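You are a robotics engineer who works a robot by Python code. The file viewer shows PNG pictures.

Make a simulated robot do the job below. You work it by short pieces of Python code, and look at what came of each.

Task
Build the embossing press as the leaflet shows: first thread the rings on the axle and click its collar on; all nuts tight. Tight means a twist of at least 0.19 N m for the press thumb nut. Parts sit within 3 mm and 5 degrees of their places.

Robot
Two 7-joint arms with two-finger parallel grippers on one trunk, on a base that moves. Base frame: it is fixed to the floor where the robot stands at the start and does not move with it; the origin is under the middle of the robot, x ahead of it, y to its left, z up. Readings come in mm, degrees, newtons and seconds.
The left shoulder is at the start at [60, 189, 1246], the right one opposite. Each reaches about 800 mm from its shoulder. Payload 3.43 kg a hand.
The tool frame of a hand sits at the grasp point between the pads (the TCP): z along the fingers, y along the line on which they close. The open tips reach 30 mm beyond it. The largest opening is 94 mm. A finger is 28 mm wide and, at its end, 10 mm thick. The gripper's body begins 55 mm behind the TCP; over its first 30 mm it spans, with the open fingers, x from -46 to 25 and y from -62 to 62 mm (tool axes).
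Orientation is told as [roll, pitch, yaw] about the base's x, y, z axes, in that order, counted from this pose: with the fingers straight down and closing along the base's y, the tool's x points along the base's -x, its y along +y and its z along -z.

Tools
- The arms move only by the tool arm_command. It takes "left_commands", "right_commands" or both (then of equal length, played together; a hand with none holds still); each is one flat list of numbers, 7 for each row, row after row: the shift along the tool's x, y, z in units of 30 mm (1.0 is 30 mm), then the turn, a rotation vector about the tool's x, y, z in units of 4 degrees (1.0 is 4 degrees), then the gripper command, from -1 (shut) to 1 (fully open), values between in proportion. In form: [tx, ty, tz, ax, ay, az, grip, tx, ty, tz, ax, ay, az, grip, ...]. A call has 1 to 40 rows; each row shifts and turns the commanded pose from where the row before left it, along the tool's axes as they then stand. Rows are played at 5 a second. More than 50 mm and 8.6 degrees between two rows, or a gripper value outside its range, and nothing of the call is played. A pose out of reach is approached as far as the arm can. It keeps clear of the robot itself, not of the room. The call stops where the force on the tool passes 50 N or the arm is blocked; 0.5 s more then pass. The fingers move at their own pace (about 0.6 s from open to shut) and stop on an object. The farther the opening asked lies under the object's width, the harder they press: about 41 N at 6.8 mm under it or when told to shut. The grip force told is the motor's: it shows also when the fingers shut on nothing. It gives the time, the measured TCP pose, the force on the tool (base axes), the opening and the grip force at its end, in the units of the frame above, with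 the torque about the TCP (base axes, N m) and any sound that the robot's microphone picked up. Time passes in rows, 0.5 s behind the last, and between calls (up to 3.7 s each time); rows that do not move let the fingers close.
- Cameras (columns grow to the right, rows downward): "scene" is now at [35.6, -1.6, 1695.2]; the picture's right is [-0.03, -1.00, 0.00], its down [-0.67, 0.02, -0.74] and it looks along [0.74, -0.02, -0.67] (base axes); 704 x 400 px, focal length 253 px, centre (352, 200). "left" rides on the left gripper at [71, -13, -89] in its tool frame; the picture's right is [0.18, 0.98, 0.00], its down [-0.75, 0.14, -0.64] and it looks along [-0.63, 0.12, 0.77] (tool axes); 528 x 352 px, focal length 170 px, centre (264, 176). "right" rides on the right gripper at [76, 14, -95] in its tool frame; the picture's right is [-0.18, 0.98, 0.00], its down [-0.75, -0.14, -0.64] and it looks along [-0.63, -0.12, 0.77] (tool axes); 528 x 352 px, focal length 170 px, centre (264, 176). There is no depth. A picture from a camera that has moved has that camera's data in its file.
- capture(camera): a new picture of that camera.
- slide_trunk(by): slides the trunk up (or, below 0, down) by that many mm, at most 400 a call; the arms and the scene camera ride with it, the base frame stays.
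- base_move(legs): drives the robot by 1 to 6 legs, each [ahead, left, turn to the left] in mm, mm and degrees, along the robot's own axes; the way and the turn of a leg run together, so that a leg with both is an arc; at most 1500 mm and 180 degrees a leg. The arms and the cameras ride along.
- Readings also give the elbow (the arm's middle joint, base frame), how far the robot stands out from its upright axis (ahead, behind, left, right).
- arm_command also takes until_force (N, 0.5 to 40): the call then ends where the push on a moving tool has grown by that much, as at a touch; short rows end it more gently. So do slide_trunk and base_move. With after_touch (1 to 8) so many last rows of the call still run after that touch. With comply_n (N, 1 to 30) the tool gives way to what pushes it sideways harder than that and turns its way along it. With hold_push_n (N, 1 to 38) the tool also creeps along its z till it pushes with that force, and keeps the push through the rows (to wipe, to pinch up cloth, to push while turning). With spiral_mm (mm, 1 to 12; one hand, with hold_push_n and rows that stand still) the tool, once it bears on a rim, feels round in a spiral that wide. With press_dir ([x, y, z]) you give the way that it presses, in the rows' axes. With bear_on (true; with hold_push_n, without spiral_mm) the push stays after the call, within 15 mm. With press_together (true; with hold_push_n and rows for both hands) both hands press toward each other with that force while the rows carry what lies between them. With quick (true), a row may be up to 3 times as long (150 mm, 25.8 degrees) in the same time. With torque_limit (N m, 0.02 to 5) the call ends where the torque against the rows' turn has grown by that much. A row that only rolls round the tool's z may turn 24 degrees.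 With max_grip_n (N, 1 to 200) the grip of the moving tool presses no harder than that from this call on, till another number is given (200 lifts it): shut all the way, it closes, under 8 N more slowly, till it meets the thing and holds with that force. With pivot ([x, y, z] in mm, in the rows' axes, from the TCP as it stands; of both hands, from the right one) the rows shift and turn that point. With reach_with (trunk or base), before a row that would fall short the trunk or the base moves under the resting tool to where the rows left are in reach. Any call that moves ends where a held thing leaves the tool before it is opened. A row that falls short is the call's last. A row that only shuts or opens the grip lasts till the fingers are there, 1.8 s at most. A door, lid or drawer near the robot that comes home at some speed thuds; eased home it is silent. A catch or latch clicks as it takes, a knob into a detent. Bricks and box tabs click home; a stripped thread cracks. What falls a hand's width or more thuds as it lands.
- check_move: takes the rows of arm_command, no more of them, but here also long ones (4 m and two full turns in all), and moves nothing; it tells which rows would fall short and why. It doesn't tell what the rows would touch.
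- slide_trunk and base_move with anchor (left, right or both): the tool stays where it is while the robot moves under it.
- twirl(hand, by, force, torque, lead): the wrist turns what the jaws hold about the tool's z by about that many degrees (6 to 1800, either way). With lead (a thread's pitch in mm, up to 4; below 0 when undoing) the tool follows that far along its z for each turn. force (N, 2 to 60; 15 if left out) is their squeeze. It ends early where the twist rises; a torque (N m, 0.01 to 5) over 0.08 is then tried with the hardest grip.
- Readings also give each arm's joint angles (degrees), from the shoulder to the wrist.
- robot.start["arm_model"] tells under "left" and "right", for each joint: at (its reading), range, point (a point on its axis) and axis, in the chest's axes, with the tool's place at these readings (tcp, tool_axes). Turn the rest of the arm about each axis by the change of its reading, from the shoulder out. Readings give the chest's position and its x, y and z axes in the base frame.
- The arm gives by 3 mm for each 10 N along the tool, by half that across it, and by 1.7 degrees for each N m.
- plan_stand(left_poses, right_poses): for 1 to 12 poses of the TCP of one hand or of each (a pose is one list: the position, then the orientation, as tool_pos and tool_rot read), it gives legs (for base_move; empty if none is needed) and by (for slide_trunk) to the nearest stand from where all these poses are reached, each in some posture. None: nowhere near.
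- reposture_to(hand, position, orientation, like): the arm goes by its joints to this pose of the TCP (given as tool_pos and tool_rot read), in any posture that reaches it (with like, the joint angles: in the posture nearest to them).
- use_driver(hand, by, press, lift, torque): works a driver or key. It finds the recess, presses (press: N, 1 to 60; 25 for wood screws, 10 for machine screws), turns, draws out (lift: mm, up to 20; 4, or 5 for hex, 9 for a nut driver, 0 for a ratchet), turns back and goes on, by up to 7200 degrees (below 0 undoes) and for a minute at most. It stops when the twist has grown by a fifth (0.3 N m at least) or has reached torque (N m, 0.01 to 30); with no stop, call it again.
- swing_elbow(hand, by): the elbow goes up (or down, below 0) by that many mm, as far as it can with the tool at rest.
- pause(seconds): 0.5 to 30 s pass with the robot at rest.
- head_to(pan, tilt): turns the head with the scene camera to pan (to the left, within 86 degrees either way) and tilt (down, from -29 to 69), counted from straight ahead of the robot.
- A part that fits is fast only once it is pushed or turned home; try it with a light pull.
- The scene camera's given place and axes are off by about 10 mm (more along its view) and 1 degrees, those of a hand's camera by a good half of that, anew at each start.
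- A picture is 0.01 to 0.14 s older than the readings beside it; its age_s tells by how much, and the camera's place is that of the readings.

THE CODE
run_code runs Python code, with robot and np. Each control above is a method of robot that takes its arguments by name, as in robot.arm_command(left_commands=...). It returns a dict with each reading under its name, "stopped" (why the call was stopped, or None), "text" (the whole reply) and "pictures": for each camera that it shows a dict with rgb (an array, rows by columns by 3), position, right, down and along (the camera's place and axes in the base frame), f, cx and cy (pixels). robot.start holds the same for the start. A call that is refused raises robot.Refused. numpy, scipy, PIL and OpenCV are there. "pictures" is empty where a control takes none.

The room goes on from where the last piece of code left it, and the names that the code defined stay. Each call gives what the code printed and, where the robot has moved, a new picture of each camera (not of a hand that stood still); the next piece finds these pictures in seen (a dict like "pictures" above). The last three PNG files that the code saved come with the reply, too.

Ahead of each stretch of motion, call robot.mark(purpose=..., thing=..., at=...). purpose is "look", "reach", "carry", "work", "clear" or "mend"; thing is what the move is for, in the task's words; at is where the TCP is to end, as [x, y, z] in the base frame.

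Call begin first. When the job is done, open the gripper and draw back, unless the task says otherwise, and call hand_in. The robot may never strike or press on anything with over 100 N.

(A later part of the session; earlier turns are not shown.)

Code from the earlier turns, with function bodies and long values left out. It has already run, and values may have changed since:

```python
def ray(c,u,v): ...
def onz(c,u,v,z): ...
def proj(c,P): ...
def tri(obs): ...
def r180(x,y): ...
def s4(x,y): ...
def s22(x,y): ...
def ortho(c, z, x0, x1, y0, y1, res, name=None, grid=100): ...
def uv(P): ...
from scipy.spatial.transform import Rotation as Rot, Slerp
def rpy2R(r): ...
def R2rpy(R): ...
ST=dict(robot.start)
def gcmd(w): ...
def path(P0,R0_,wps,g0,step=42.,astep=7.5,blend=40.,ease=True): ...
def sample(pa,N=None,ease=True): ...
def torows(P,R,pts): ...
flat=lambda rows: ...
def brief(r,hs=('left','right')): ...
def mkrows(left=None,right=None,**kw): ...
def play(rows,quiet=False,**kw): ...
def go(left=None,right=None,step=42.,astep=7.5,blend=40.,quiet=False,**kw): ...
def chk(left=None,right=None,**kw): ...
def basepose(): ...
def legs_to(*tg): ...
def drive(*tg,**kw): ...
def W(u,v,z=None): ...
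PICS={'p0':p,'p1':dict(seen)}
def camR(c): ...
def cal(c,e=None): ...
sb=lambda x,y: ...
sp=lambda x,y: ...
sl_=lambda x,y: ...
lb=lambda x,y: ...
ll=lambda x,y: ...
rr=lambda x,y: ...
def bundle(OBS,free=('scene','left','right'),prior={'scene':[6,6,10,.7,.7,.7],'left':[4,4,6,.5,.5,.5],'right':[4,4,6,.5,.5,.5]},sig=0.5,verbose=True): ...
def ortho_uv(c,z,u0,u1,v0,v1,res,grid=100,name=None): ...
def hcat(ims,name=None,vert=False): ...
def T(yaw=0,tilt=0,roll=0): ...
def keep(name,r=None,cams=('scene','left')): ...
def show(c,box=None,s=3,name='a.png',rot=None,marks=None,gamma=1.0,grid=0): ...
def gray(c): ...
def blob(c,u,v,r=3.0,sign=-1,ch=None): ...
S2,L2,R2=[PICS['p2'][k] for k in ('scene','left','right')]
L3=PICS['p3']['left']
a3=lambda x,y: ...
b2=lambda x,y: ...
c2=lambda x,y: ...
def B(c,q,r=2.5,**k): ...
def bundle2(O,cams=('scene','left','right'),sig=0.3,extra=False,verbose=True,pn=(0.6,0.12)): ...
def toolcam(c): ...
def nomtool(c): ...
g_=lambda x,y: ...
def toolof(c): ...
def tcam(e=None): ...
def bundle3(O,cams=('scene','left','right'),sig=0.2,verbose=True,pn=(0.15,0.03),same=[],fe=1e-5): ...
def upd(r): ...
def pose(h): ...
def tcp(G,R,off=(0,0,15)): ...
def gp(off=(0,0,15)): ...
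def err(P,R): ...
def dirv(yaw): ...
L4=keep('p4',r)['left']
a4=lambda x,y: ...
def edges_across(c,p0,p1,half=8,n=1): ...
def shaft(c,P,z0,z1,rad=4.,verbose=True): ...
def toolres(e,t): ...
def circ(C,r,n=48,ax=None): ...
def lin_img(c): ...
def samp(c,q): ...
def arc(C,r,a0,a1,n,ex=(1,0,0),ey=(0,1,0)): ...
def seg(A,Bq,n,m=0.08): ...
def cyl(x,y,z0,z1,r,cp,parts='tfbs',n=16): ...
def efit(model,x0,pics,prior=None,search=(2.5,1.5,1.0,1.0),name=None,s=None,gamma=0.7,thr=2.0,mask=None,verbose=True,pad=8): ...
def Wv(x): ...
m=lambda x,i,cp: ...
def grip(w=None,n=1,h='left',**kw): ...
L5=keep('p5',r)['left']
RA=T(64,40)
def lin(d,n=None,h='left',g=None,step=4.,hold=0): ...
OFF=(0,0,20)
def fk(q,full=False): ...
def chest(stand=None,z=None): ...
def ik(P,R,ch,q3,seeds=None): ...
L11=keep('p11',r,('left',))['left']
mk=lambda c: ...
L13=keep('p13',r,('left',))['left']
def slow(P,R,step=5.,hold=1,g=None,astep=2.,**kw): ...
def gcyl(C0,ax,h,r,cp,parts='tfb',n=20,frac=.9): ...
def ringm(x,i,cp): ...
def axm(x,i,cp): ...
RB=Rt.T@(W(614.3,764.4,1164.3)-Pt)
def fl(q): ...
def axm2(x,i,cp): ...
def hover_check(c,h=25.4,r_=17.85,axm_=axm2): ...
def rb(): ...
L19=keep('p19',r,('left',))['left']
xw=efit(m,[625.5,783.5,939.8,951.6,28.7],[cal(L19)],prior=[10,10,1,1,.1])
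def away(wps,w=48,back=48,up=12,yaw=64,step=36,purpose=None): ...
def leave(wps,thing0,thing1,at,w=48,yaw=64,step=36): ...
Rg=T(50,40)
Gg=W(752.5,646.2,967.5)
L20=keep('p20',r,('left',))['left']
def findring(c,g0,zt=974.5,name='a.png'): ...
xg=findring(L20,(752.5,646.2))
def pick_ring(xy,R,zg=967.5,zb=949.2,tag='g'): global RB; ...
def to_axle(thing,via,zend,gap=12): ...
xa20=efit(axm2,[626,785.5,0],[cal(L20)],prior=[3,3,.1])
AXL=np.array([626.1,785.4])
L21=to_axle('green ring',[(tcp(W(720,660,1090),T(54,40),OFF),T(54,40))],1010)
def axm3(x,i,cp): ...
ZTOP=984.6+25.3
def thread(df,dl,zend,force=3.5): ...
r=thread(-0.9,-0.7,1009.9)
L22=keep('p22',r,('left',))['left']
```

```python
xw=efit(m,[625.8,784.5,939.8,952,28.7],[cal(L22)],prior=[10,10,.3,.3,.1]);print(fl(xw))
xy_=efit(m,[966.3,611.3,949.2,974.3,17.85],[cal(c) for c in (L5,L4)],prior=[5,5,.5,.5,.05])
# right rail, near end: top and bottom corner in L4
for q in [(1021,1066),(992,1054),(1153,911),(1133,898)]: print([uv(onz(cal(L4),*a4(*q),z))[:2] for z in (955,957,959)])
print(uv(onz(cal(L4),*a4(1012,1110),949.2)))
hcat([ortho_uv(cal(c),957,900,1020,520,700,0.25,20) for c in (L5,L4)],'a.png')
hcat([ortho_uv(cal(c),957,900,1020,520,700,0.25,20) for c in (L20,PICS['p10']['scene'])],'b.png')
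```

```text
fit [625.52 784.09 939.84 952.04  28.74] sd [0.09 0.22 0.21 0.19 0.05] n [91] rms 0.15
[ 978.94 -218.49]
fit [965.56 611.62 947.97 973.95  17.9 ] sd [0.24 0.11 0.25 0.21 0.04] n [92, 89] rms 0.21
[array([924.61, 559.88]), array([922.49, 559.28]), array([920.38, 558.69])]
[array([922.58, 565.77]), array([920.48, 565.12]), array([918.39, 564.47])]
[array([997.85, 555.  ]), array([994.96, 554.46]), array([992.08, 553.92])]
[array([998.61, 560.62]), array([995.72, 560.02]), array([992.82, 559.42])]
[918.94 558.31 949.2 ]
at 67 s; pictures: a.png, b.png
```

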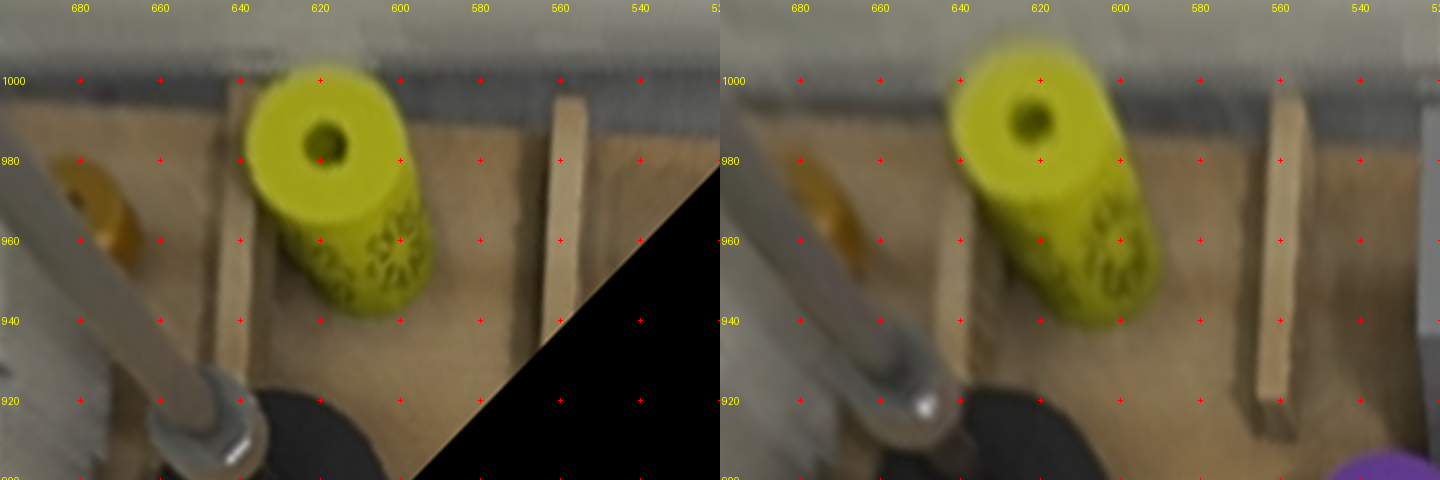

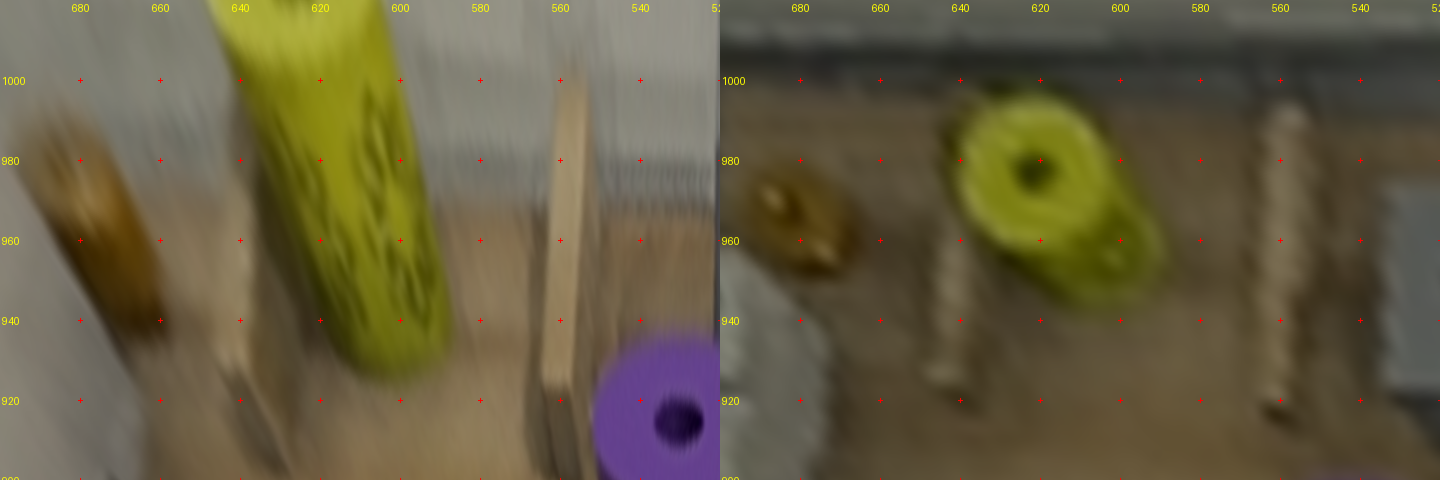

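```python
for yw in (10,20,30):
    R_=T(yw,40);print(yw,[[np.round(q).astype(int).tolist() for q in ik(tcp(W(968,612,z),R_,OFF),R_,chest(),20)] for z in (1012,976)])
Ry=T(18,40);Gy=W(965.8,611.5,976.5)+3*dirv(18)
r=leave([(tcp(W(720,650,1075),T(48,40),OFF),T(48,40)),(tcp(Gy+[0,0,40]-6*dirv(18),Ry,OFF),Ry)],'green ring','yellow ring',tcp(Gy,Ry,OFF))
L23=keep('p23',r,('left',))['left']
xg=findring(L23,(965.8,611.5))
show(L23,(130,0,400,190),5,'b.png')
```

```text
10 [[[34, 73, 20, 51, -82, -15, 63], [34, 73, 20, 52, 98, 15, -117]], [[34, 80, 20, 44, -84, -15, 65], [34, 80, 20, 44, 96, 15, -115]]]
20 [[[31, 72, 20, 55, -48, -9, 40], [31, 72, 20, 55, 132, 9, -140]], [[31, 79, 20, 48, -50, -9, 41], [31, 79, 20, 48, 130, 9, -139]]]
30 [[[28, 72, 20, 56, 11, -7, -9]], [[28, 78, 20, 49, 11, -7, -10]]]
every row is in reach
t 72.7 stopped: None
  left [1060.8, 387.9, 1033.4] [0.0, -39.9, 5.8] F [0.7, 0.8, 0.2] T [0.0, -0.03, 0.0] w 48.5 gf 0.1 q [31.9, 77.2, 3.4, 69.6, -43.4, -12.6, 32.3]
  | left joints allow a turn about the tool's z of: [310.0, -140.0]
  | stops so far: 1, the hardest at 56 N
  miss uvz [-0.21  2.58  1.24] deg [-0.02  0.16  0.35] | reading-cam [ 0.97 -1.12  0.34]
hole [966.78 611.23 974.5 ]
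fit [965.93 611.25 949.24 974.98  17.88] sd [0.27 0.13 0.24 0.18 0.04] n [93] rms 0.23
at 73 s; pictures: scene, left, a.png, b.png
```

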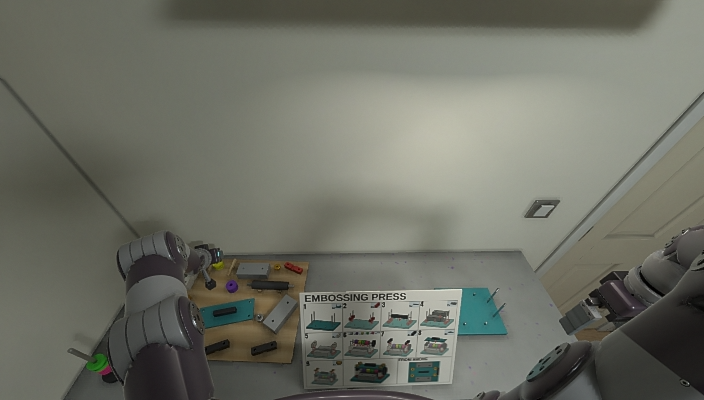

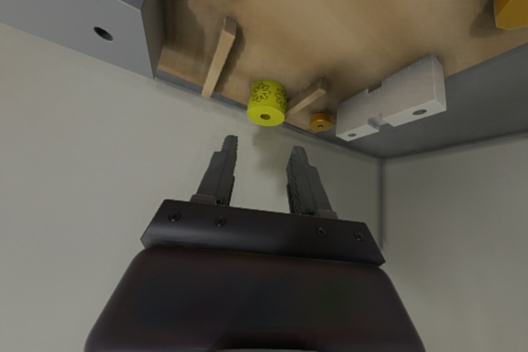

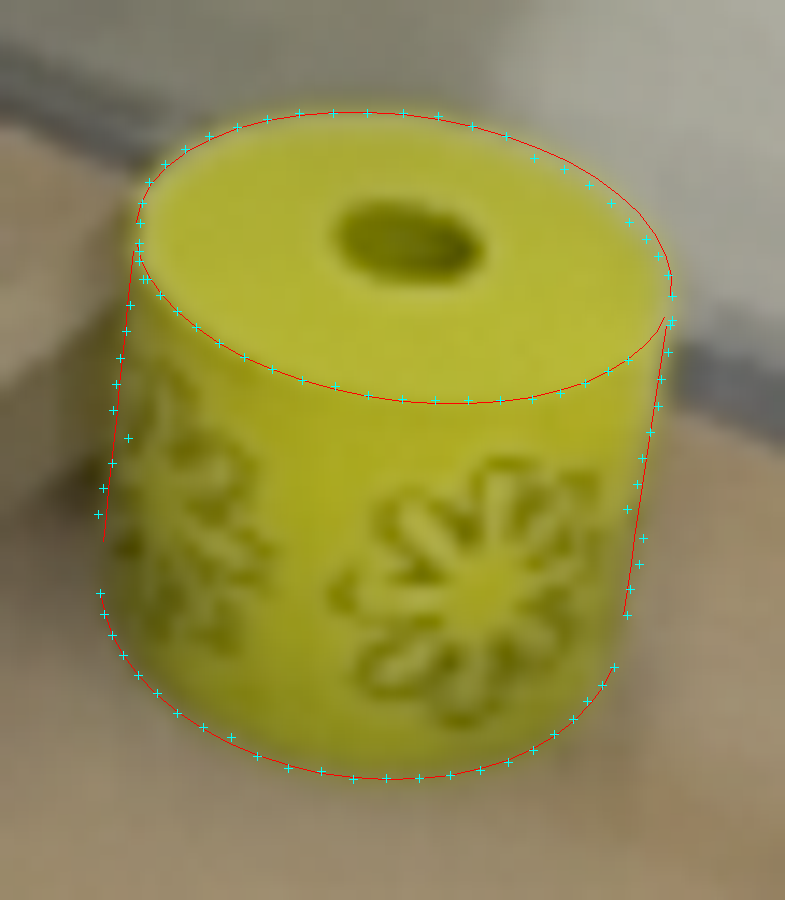

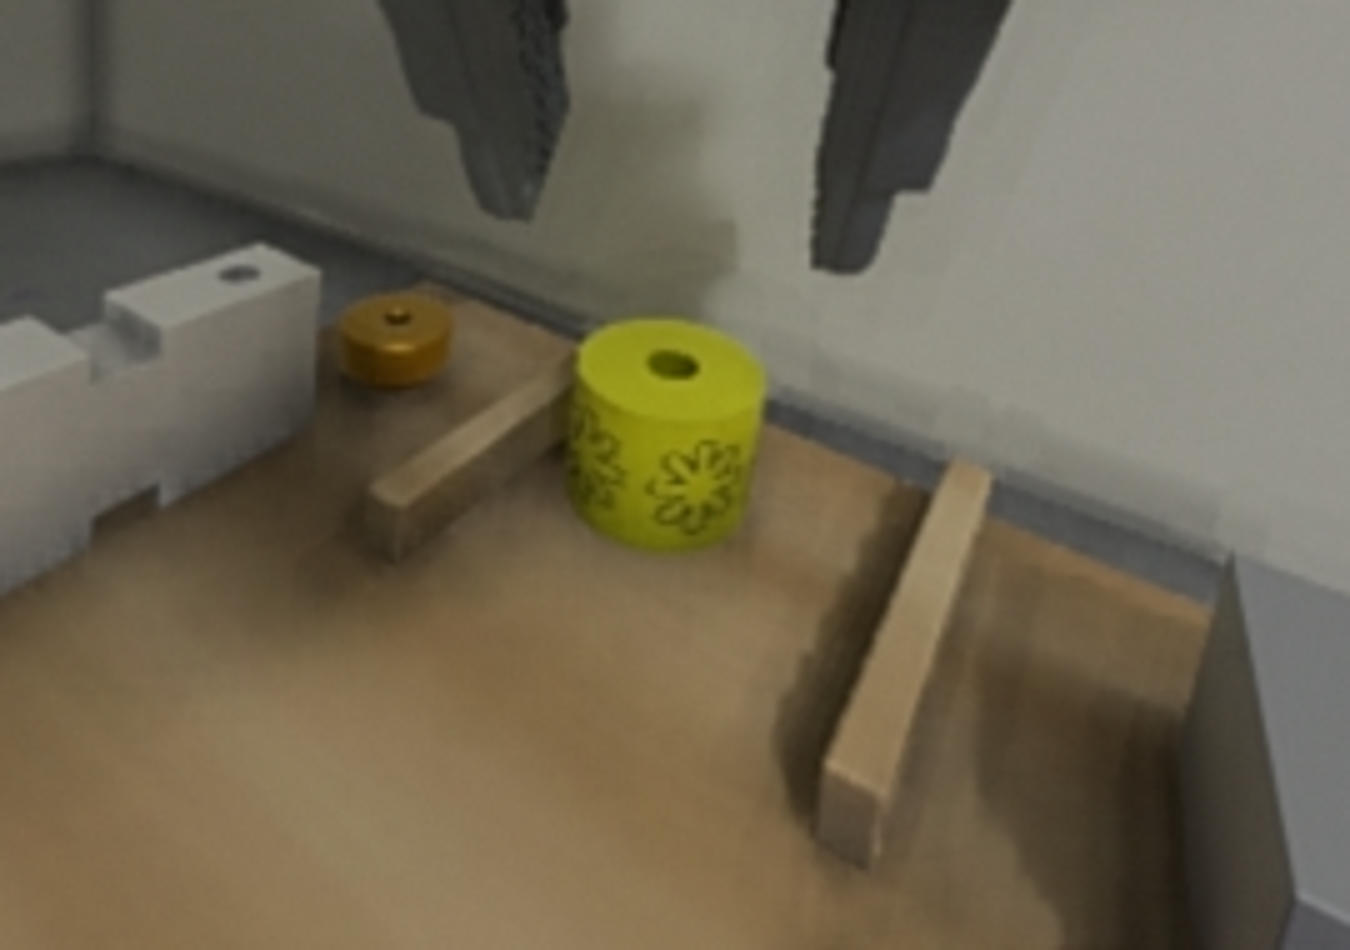

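```python
cc=cal(L23);bq=onz(cc,400-873/5,190-868/5,949.2);o,d=ray(cc,400-878/5,190-792/5);t_=((bq-o)[:2]@d[:2])/(d[:2]@d[:2]);print('rail',uv(bq),uv(o+t_*d))
zr=(o+t_*d)[2];assert zr<960
def pick_ring(xy,R,zg=967.5,zb=949.2,tag='g',fwd=0,yaw=0):
    global RB
    P=tcp(W(xy[0],xy[1],zg)+fwd*dirv(yaw),R,OFF)
    r=slow(P,R,until_force=5.0);assert not r['stopped']
    r=grip();c=keep('pick_'+tag,r,('left',))['left']
    Pt,Rt=pose('left');RB=Rt.T@(W(xy[0],xy[1],zb)-Pt);RB[1]=-0.2;print('RB',RB)
    return c
c=pick_ring(xg,Ry,zg=max(976.5,zr+18.5),tag='yellow',fwd=3,yaw=18);assert 31<ST['left_grip_width']<36
AXL=np.array([625.6,784.4]);ZTOP=1035.3
L24=to_axle('yellow ring',[(tcp(W(920,610,1070),T(24,40),OFF),T(24,40)),(tcp(W(730,680,1170),T(48,40),OFF),T(48,40))],1035)
xr,xa=hover_check(L24,axm_=axm3)
```

```text
rail [919.64 556.95 949.2 ] [919.58 558.04 959.83]
t 74.7 stopped: None
  left [1066.7, 385.3, 992.7] [-0.2, -40.2, 5.4] F [-0.4, 0.1, 0.2] T [0.0, 0.02, -0.02] w 48.5 gf 0.2 q [31.5, 86.0, 1.3, 61.9, -45.9, -12.4, 34.8]
  | left joints allow a turn about the tool's z of: [300.0, -140.0]
  | stops so far: 1, the hardest at 56 N
  miss uvz [ 2.14 -1.66 -1.38] deg [-0.12 -0.29 -0.23] | reading-cam [-0.55  0.63  0.42]
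t 75.3 stopped: None
  left [1066.9, 385.2, 992.9] [-0.2, -40.0, 5.3] F [0.1, -0.6, 0.5] T [0.01, 0.0, -0.01] w 32.4 gf 41.2 q [31.5, 86.1, 1.1, 61.9, -46.2, -12.3, 35.2]
  | left joints allow a turn about the tool's z of: [300.0, -140.0]
  | stops so far: 1, the hardest at 56 N
RB [21.74 -0.2  38.3 ]
every row is in reach 22
t 80.9 stopped: None
  left [773.5, 623.8, 1183.6] [0.3, -40.0, 51.2] F [0.9, -0.2, -0.7] T [0.0, 0.01, 0.03] w 32.4 gf 41.3 q [66.8, 35.7, 17.1, 104.8, -5.3, -17.7, 2.8]
  | left joints allow a turn about the tool's z of: [170.0, -170.0]
  | stops so far: 1, the hardest at 56 N
  miss uvz [-0.64 -1.25  0.39] deg [ 0.13  0.18 -0.04] | reading-cam [-1.04  0.59  0.4 ]
fit [ 625.23  783.25 1139.79    0.56    0.84   25.4    17.83    4.72] sd [0.21 0.49 0.28 0.22 0.19 0.14 0.07 0.11] n [81] rms 0.19
fit [625.8 783.1   0. ] sd [0.05 0.12 0.1 ] n [99] rms 0.23
ring pred [ 977.85 -218.24] 1139.8861205836056 ring fit [ 978.07 -218.6 ] 1139.7920957802746 axle [ 978.18 -219.18] shaft offs [-0.02 -0.05 -0.05] tool [21.63 -0.56 38.51]
at 81 s; pictures: scene, left, a.png, b.png
```

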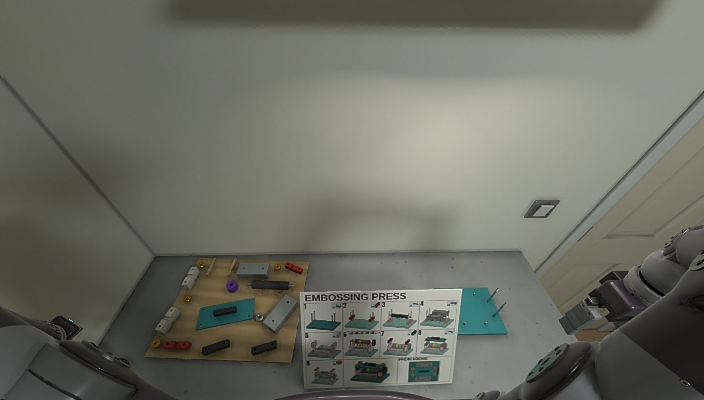

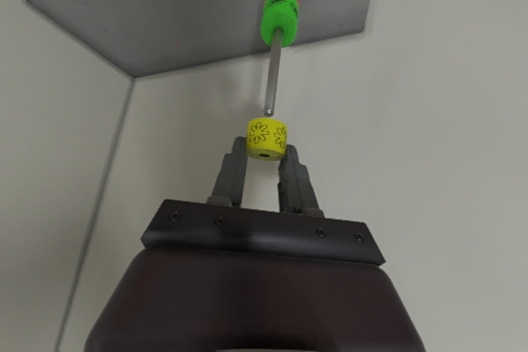

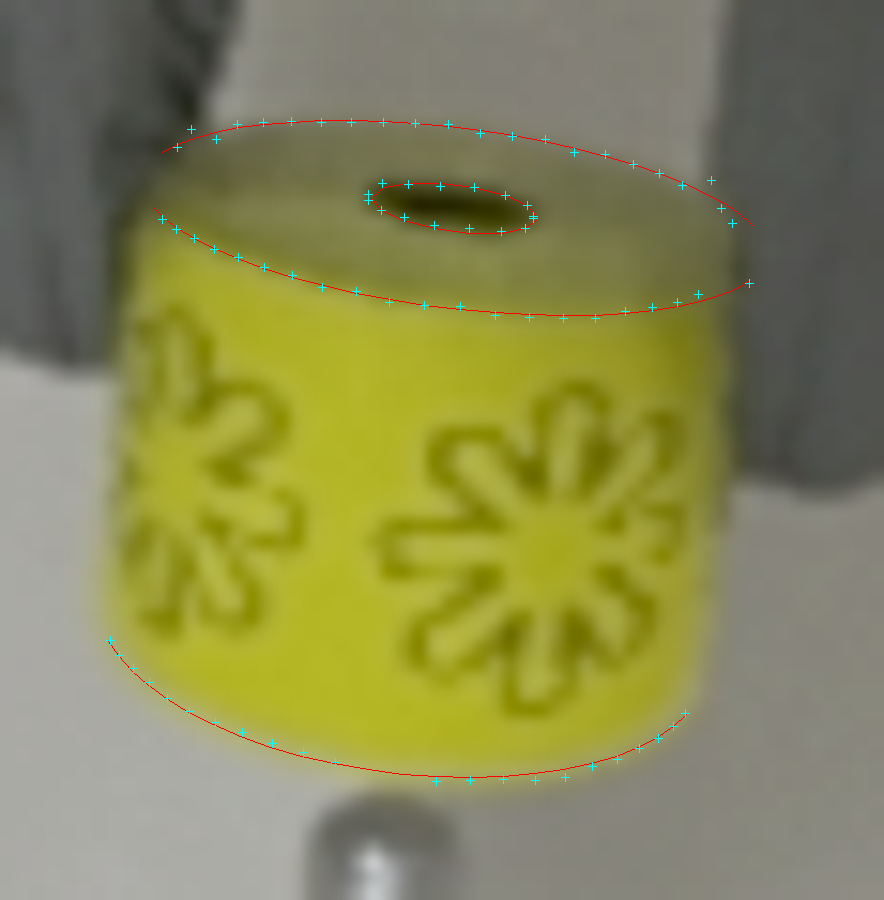

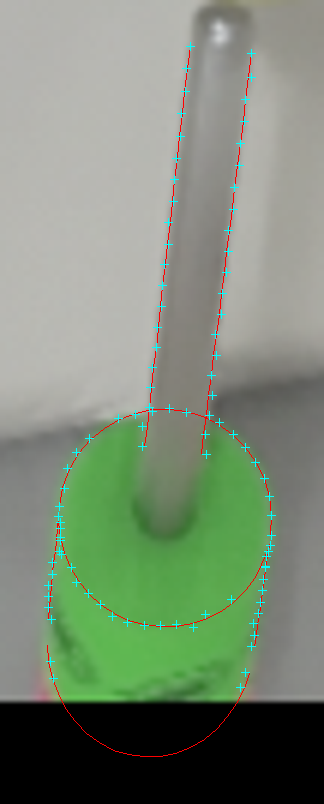

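```python
def thread(df,dl,zend,force=3.5,lean=(0,0),over=3):
    Pt,Rt=pose('left');Bm=Pt+Rt@RB;z=Bm[2]
    w=np.cross([*W(lean[0],lean[1])*np.pi/180,1],[0,0,1.]);R2=Rot.from_rotvec(w).as_matrix()@Rt
    B1=Bm+df*dirv(64)+dl*dirv(154)
    zs=[z-2.5,z-5]+list(np.linspace(z-7,z-19,7));zs+=list(np.linspace(z-19,zend+4,int(np.ceil((z-19-zend-4)/5))+1)[1:])+list(np.linspace(zend+2.2,zend-over,4))
    pts=[(np.array([B1[0],B1[1],q])-R2@RB,R2,-1) for q in zs]
    r=play({'left':torows(Pt,Rt,pts)},until_force=force);print(rb());return r
r=thread(0.3,-0.5,1035.3,lean=(0.35,0.5))
L25=keep('p25',r,('left',))['left']
show(L25,(210,10,330,215),4.5,'c.png',marks=[(proj(cal(L25),np.array([W(*AXL,950),W(*AXL,1127.5)])),)])
xw=efit(m,[625.5,783.5,939.8,952,28.7],[cal(L25)],prior=[10,10,.3,.3,.1]);print(fl(xw))
```

```text
t 87.5 stopped: stopped in row 30 (left hand): the force on the tool changed by as much as was asked; the commanded pose now lies on the row's line, as far along as the tool got
  left [774.8, 622.9, 1080.1] [-0.2, -40.7, 51.6] F [0.8, -0.7, -0.3] T [-0.04, -0.04, 0.02] w 32.4 gf 41.1 q [66.8, 50.9, 22.2, 95.5, -3.7, -29.2, 1.2]
  | left joints allow a turn about the tool's z of: [170.0, -170.0]
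  | stops so far: 1, the hardest at 56 N
  | stopped in row 30 (left hand): the force on the tool changed by as much as was asked; the commanded pose now lies on the row's line, as far along as the tool got
[ 977.67 -217.85 1037.1 ]
fit [625.13 784.85 939.84 952.16  28.82] sd [0.07 0.17 0.22 0.2  0.05] n [91] rms 0.16
[ 979.46 -217.81]
at 88 s; pictures: scene, left, c.png
```

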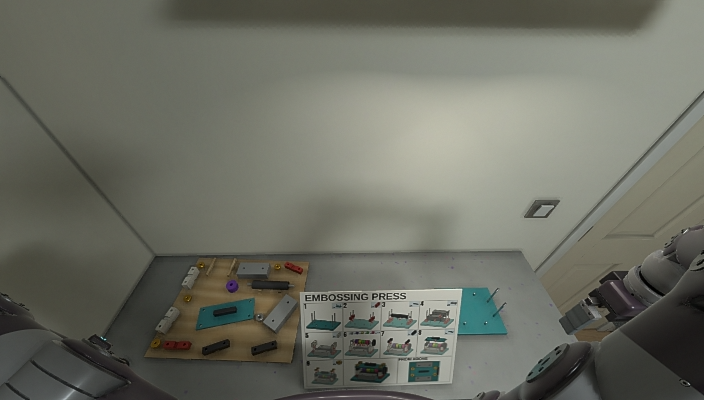

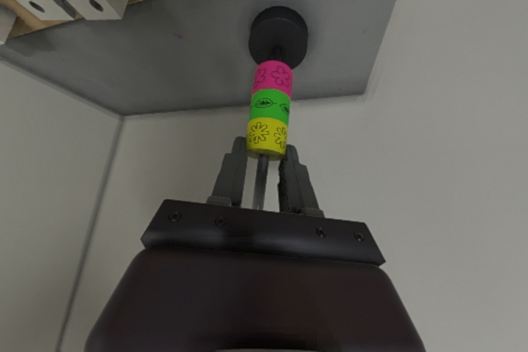

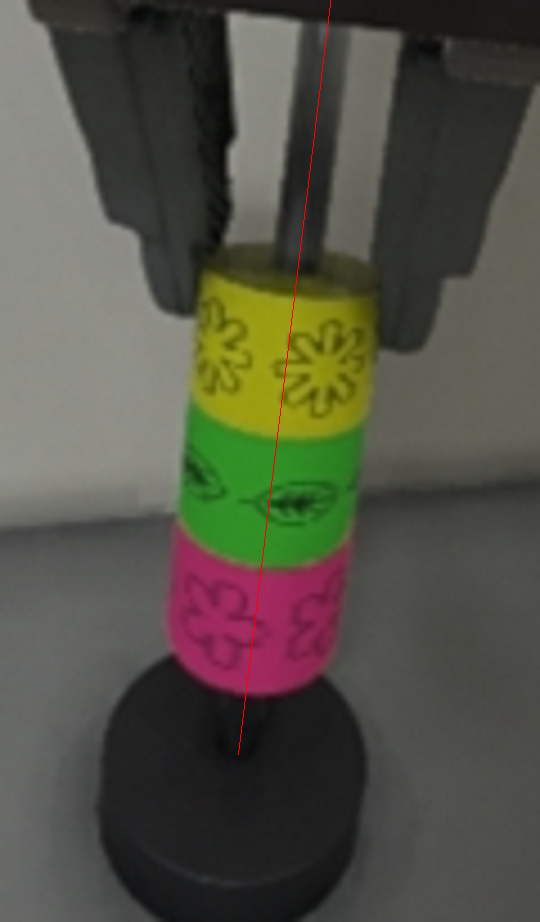

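```python
Ru=T(18,40);Gu=W(872.8,530.2,967.5)
r=leave([(tcp(W(700,630,1085),T(46,40),OFF),T(46,40)),(tcp(Gu+[0,0,44]-4*dirv(18),Ru,OFF),Ru)],'yellow ring','purple ring',tcp(Gu,Ru,OFF))
L26=keep('p26',r,('left',))['left']
xg=findring(L26,(872.8,530.2))
show(L26,(130,0,400,190),5,'b.png')
```

```text
every row is in reach
t 92.6 stopped: None
  left [951.8, 328.0, 1025.4] [0.2, -40.2, 5.3] F [0.1, 0.7, -0.3] T [-0.01, -0.01, 0.02] w 48.4 gf 0.1 q [28.6, 57.6, 26.2, 89.9, -12.0, -34.1, 1.9]
  | left joints allow a turn about the tool's z of: [170.0, -170.0]
  | stops so far: 1, the hardest at 56 N
  miss uvz [1.11 1.35 0.49] deg [ 0.31 -0.21 -0.1 ] | reading-cam [ 0.33 -0.18 -1.91]
hole [873.43 530.39 974.5 ]
fit [872.42 530.04 949.34 975.14  17.9 ] sd [0.28 0.13 0.23 0.17 0.04] n [92] rms 0.16
at 93 s; pictures: scene, left, a.png, b.png
```

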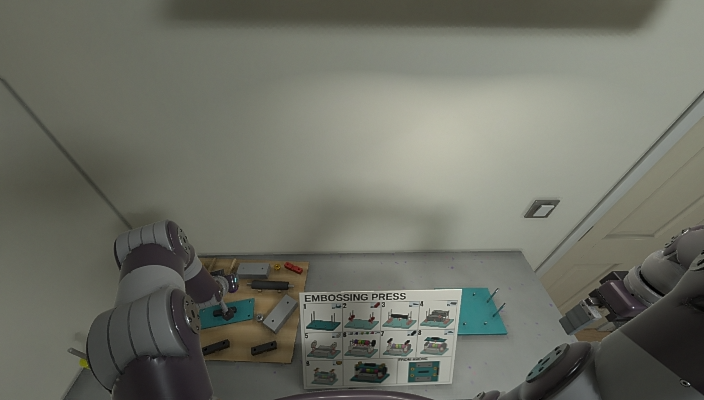

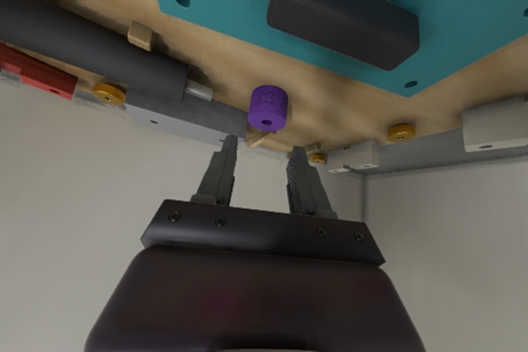

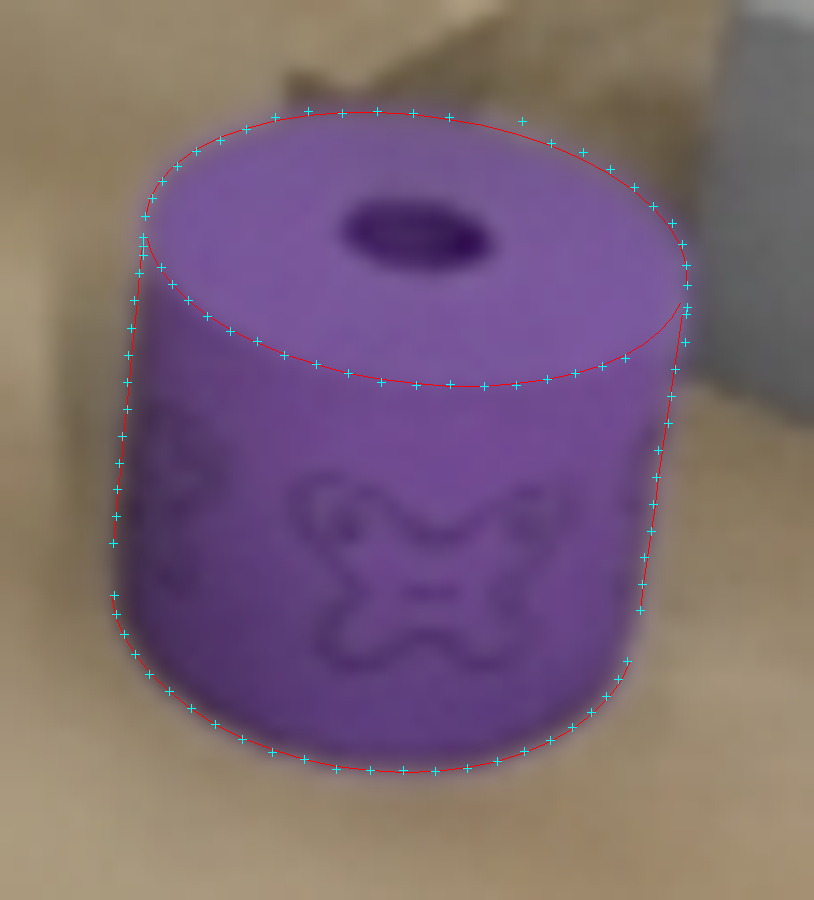

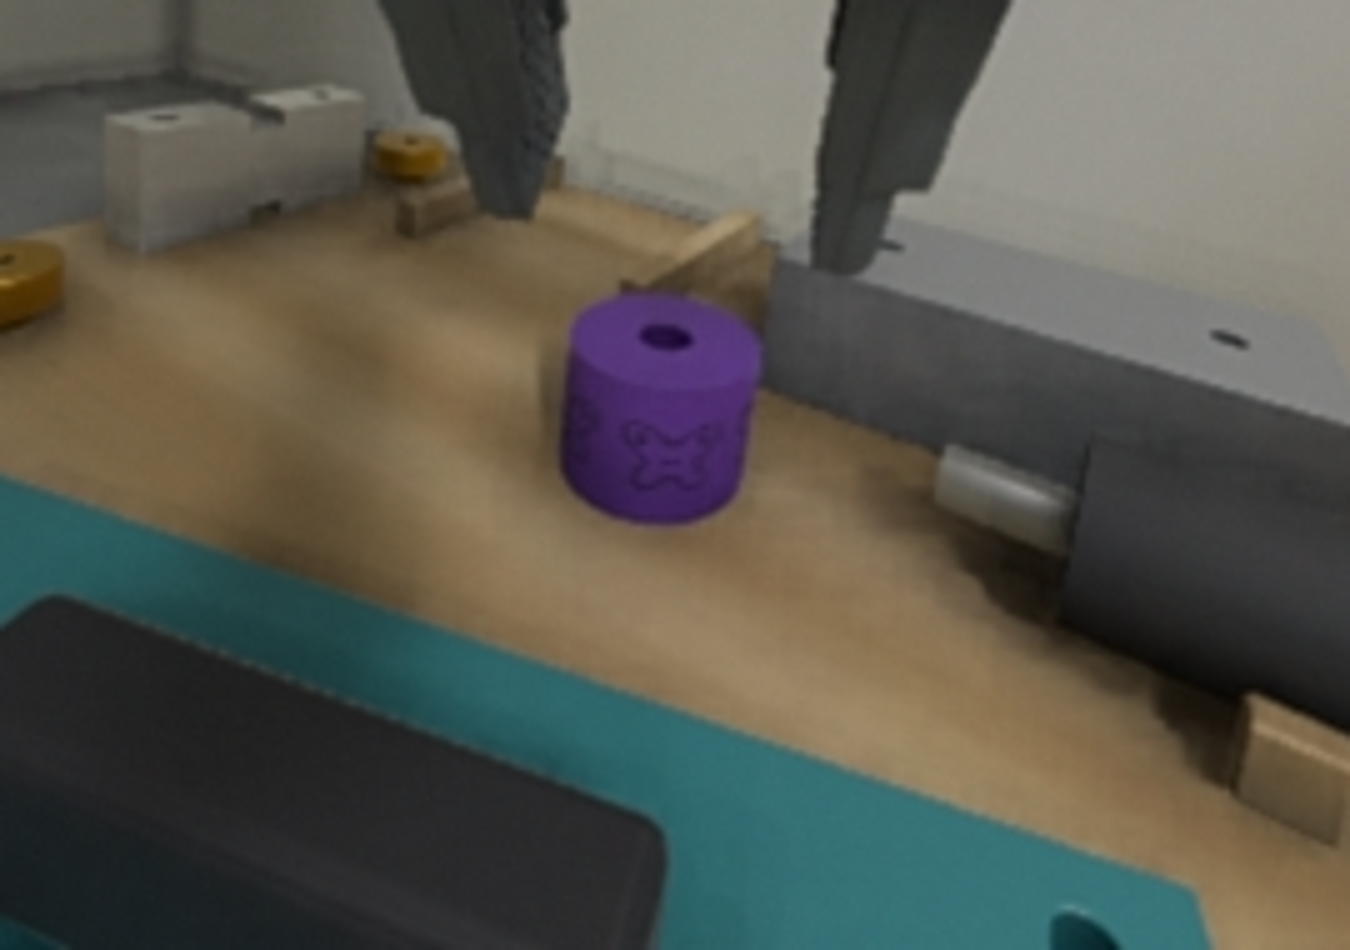

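```python
c=pick_ring(xg,Ru,zg=968.5,tag='purple');assert 31<ST['left_grip_width']<36
AXL=np.array([625.3,784.5]);ZTOP=1061.1
L27=to_axle('purple ring',[(tcp(W(840,550,1065),T(24,40),OFF),T(24,40)),(tcp(W(700,670,1165),T(48,40),OFF),T(48,40))],1061)
def axm3(x,i,cp):
    x_,y_=Wv(x)
    return cyl(x_,y_,ZTOP+25+x[2],1127.5+x[2],4.75,cp,'s',30)+cyl(x_,y_,ZTOP-25.5+x[2],ZTOP+x[2],17.85,cp,'tfbs',20)
xr,xa=hover_check(L27,axm_=axm3)
```

```text
t 94.8 stopped: None
  left [954.4, 328.0, 982.8] [-0.5, -40.0, 5.9] F [0.5, 0.1, -0.2] T [0.01, 0.03, 0.0] w 48.4 gf 0.1 q [28.6, 65.8, 25.9, 82.9, -12.4, -34.6, 2.5]
  | left joints allow a turn about the tool's z of: [170.0, -170.0]
  | stops so far: 1, the hardest at 56 N
  miss uvz [0.79 0.62 0.21] deg [-0.23 -0.04 -0.01] | reading-cam [-0.16  0.15 -1.24]
t 95.8 stopped: None
  left [954.4, 327.9, 983.0] [-0.5, -39.9, 5.7] F [0.6, 0.7, -0.1] T [-0.03, 0.02, -0.01] w 34.6 gf 41.4 q [28.6, 65.7, 25.8, 82.9, -12.4, -34.4, 2.4]
  | left joints allow a turn about the tool's z of: [170.0, -170.0]
  | stops so far: 1, the hardest at 56 N
RB [14.3  -0.2  34.16]
every row is in reach 21
t 100.7 stopped: None
  left [771.0, 620.5, 1173.3] [-0.2, -40.0, 51.5] F [0.6, 1.2, -0.3] T [0.0, 0.02, 0.01] w 34.6 gf 41.5 q [67.1, 33.8, 22.8, 102.3, -6.4, -19.0, 3.8]
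  | left joints allow a turn about the tool's z of: [170.0, -170.0]
  | stops so far: 1, the hardest at 56 N
  miss uvz [-2.62 -1.56 -0.87] deg [-0.04 -0.09 -0.06] | reading-cam [ 0.62 -0.62 -0.69]
fit [ 622.98  783.43 1139.62    0.31    0.05   25.47   17.83    4.78] sd [0.21 0.5  0.24 0.2  0.18 0.13 0.07 0.1 ] n [86] rms 0.15
fit [625.53 784.79   0.07] sd [0.05 0.1  0.1 ] n [106] rms 0.23
ring pred [ 976.68 -216.52] 1138.6335910823486 ring fit [ 977.24 -216.5 ] 1139.6155372214378 axle [ 979.58 -218.19] shaft offs [-0.02 -0.02  0.15] tool [13.24 -0.19 33.77]
at 101 s; pictures: scene, left, a.png, b.png
```

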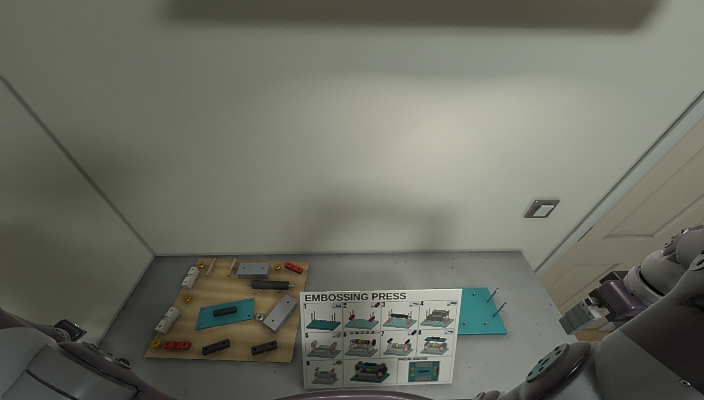

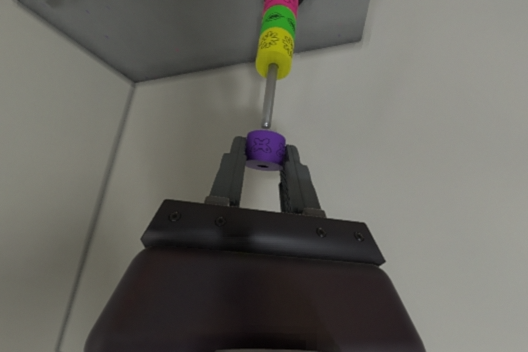

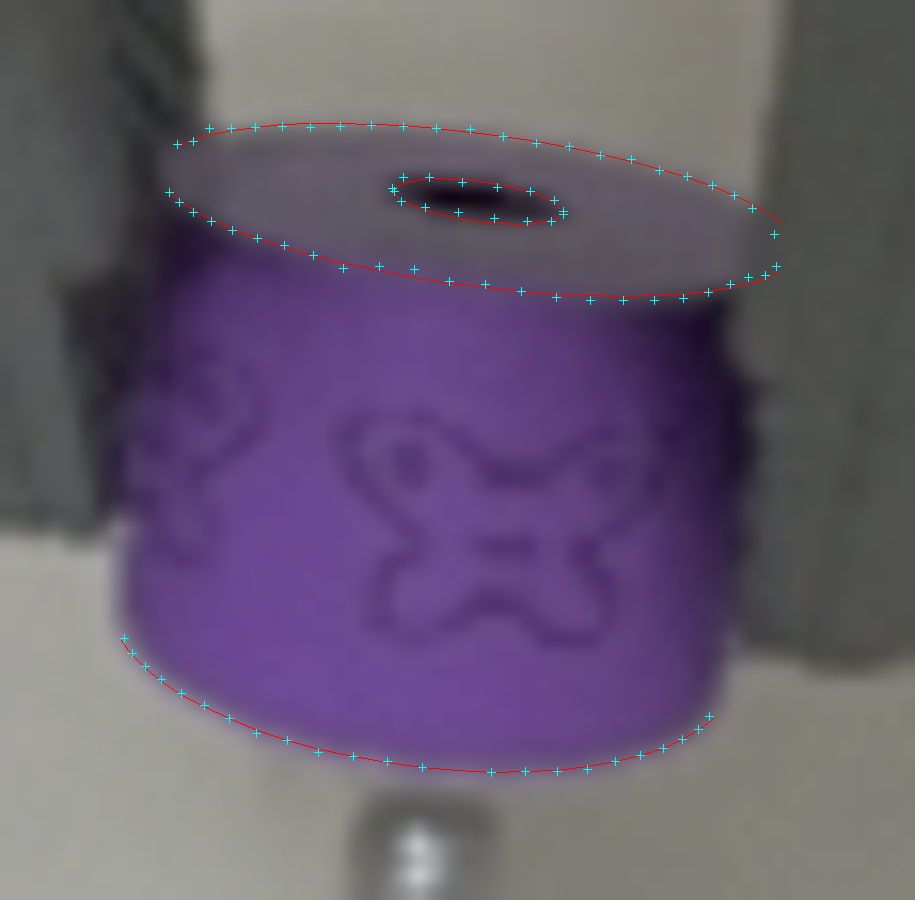

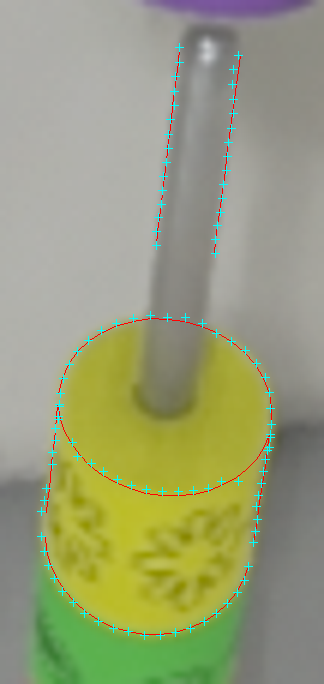

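```python
RB=np.array([13.24,-0.19,33.77])
r=thread(2.1,-1.7,1061.1)
L28=keep('p28',r,('left',))['left']
show(L28,(210,0,330,215),4.5,'c.png',marks=[(proj(cal(L28),np.array([W(*AXL,950),W(*AXL,1127.5)])),)])
xc=efit(m,[761,407.3,949.2,964.8,11],[cal(c) for c in (L3,L11,L2)],prior=[5,5,.5,3,2],name='a.png')
```

```text
t 106.2 stopped: stopped in row 25 (left hand): the force on the tool changed by as much as was asked; the commanded pose now lies on the row's line, as far along as the tool got
  left [771.9, 619.7, 1095.3] [-0.2, -40.0, 51.5] F [0.6, 0.2, 0.0] T [0.04, -0.01, 0.0] w 34.6 gf 41.3 q [66.9, 47.8, 21.6, 98.2, -4.3, -27.7, 1.7]
  | left joints allow a turn about the tool's z of: [170.0, -170.0]
  | stops so far: 1, the hardest at 56 N
  | stopped in row 25 (left hand): the force on the tool changed by as much as was asked; the commanded pose now lies on the row's line, as far along as the tool got
[ 977.35 -218.79 1062.2 ]
fit [760.39 407.1  949.17 964.4   11.73] sd [0.16 0.05 0.14 0.12 0.05] n [87, 92, 85] rms 0.25
at 106 s; pictures: scene, left, c.png, a.png
```

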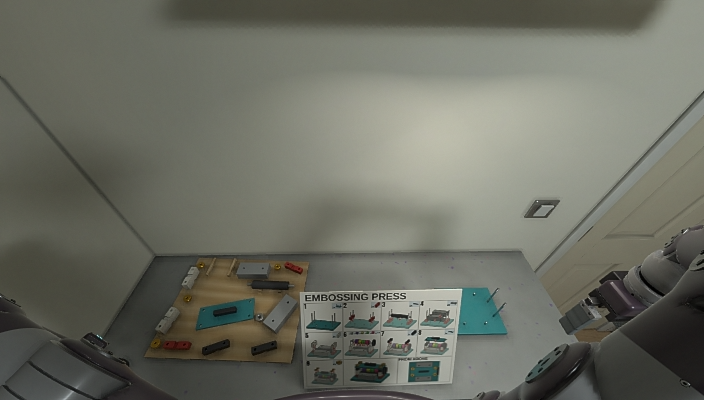

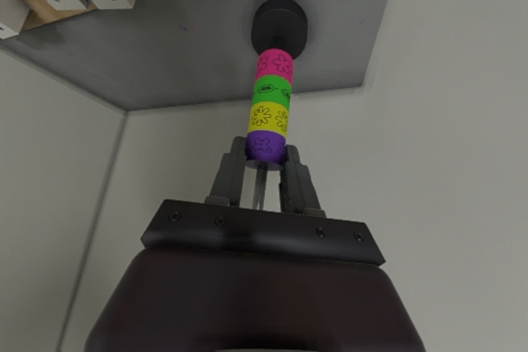

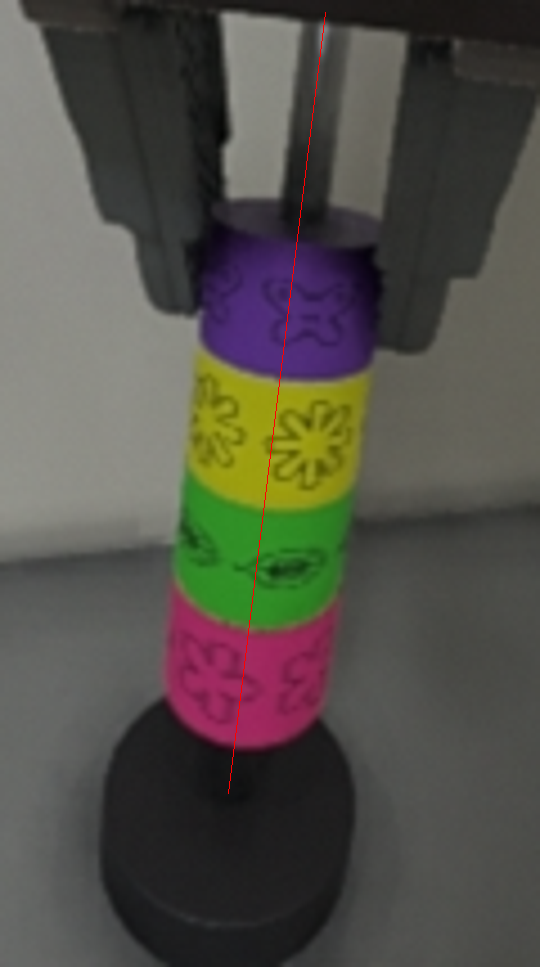

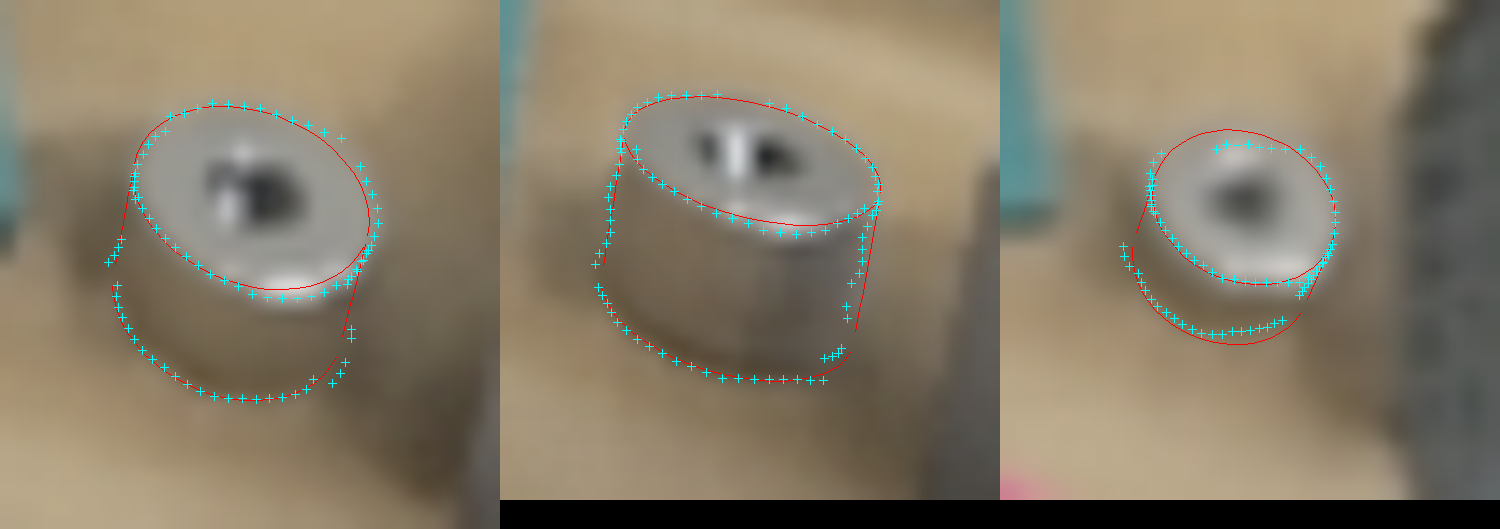

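```python
def tab(P,R,z,stand=None,q3s=(5,45)):
    return [np.round(q).astype(int).tolist() for q3 in q3s for q in ik(P,R,chest(stand,z),q3) if abs(q[4])<=100]
for z in (1260,1320):
  for tl in (8,15):
    print('chest',z,'tilt',tl)
    R_=T(48,tl);print('  pick',tab(tcp(W(760.5,407,961),R_,OFF),R_,z),'pre',tab(tcp(W(760.5,407,1005),R_,OFF),R_,z))
    R_=T(65,tl);print('  hover',tab(tcp(W(625,784,1165),R_,OFF),R_,z),'low',tab(tcp(W(625,784,1098),R_,OFF),R_,z))
def boxm(C,ang,L_,Wd,z0,z1,cp,parts='tvb',n=10):
    a=np.radians(ang-12.5);ex=np.array([np.cos(a),np.sin(a),0]);ey=np.array([-np.sin(a),np.cos(a),0]);C=np.array([C[0],C[1],0.])
    K=[C+sx*L_/2*ex+sy*Wd/2*ey for sx,sy in ((1,1),(-1,1),(-1,-1),(1,-1))];N=[ey,-ex,-ey,ex];Z=np.array([0,0,1.]);out=[]
    vis=[(cp-K[i])@N[i]>3 for i in range(4)]
    for i in range(4):
        A_,B_=K[i],K[(i+1)%4];nn=max(4,int(n*np.linalg.norm(A_-B_)/40))
        if 't' in parts: out.append(seg(A_+z1*Z,B_+z1*Z,nn))
        if 'b' in parts and vis[i]: out.append(seg(A_+z0*Z,B_+z0*Z,nn))
        if 'v' in parts and (vis[i] or vis[i-1]): out.append(seg(A_+z0*Z,A_+z1*Z,n//2+1,.15))
    return out
bm=lambda x,i,cp:boxm(Wv(x),x[2],x[3],x[4],x[5],x[6],cp)
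xg2=efit(bm,[770.6,336.4,-32.2,110,48,949.2,980.5],[cal(c) for c in (L3,L11,L13)],search=(4,2.5,1.5,1),name='a.png')
```

```text
chest 1260 tilt 8
  pick [[12, 46, 5, 121, -66, 5, 102], [12, 23, 45, 95, -25, 11, 61]] pre [[12, 37, 5, 123, -29, 10, 65], [12, 15, 45, 97, -16, 17, 51]]
  hover [[66, 37, 5, 76, 0, 54, -1]] low [[66, 43, 5, 80, 0, 44, -1], [66, 26, 45, 49, 0, 53, -1]]
chest 1260 tilt 15
  pick [[9, 46, 5, 126, 50, -12, -11], [9, 23, 45, 100, -89, 9, 127], [9, 23, 45, 101, 91, -9, -53]] pre [[9, 37, 5, 128, 82, -9, -44], [9, 37, 5, 127, -98, 9, 136], [9, 14, 45, 103, -54, 12, 91]]
  hover [[66, 33, 5, 85, 0, 42, -1], [66, 15, 45, 55, 0, 50, -1]] low [[66, 39, 5, 89, 0, 32, -1], [66, 21, 45, 59, 0, 40, -1]]
chest 1320 tilt 8
  pick [[12, 57, 5, 117, 45, -7, -10], [12, 35, 45, 91, -57, 6, 92]] pre [[12, 48, 5, 120, 90, -5, -55], [12, 48, 5, 120, -89, 5, 125], [12, 26, 45, 94, -31, 9, 66]]
  hover [[66, 42, 5, 80, 0, 45, -1], [66, 25, 45, 48, 0, 54, -1]] low [[66, 49, 5, 81, 0, 36, -1], [66, 32, 45, 50, 0, 45, -1]]
chest 1320 tilt 15
  pick [[9, 57, 5, 121, 33, -17, 6], [9, 35, 45, 95, 54, -12, -16]] pre [[9, 49, 5, 125, 44, -14, -5], [9, 26, 45, 99, 78, -10, -40]]
  hover [[66, 38, 5, 89, 0, 33, -1], [66, 20, 45, 59, 0, 41, -1]] low [[66, 46, 5, 90, 1, 24, -1], [66, 28, 45, 61, 0, 32, -1]]
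Traceback (most recent call last):
  File "code49", line 20, in <module>
    xg2=efit(bm,[770.6,336.4,-32.2,110,48,949.2,980.5],[cal(c) for c in (L3,L11,L13)],search=(4,2.5,1.5,1),name='a.png')
  File "code21", line 43, in efit
    sol=least_squares(f,x,x_scale='jac');x=sol.x
  File "code21", line 40, in f
    e=np.concatenate([((proj(c,pts(x,i)[0])-D[i][0])*D[i][1]).sum(1)*D[i][2] for i,c in enumerate(pics)])/0.25
                        ~~~~~~~~~~~~~~~~~~~^~~~~~~~
ValueError: operands could not be broadcast together with shapes (102,2) (99,2)
at 106 s; pictures: none, as the robot has not moved
```

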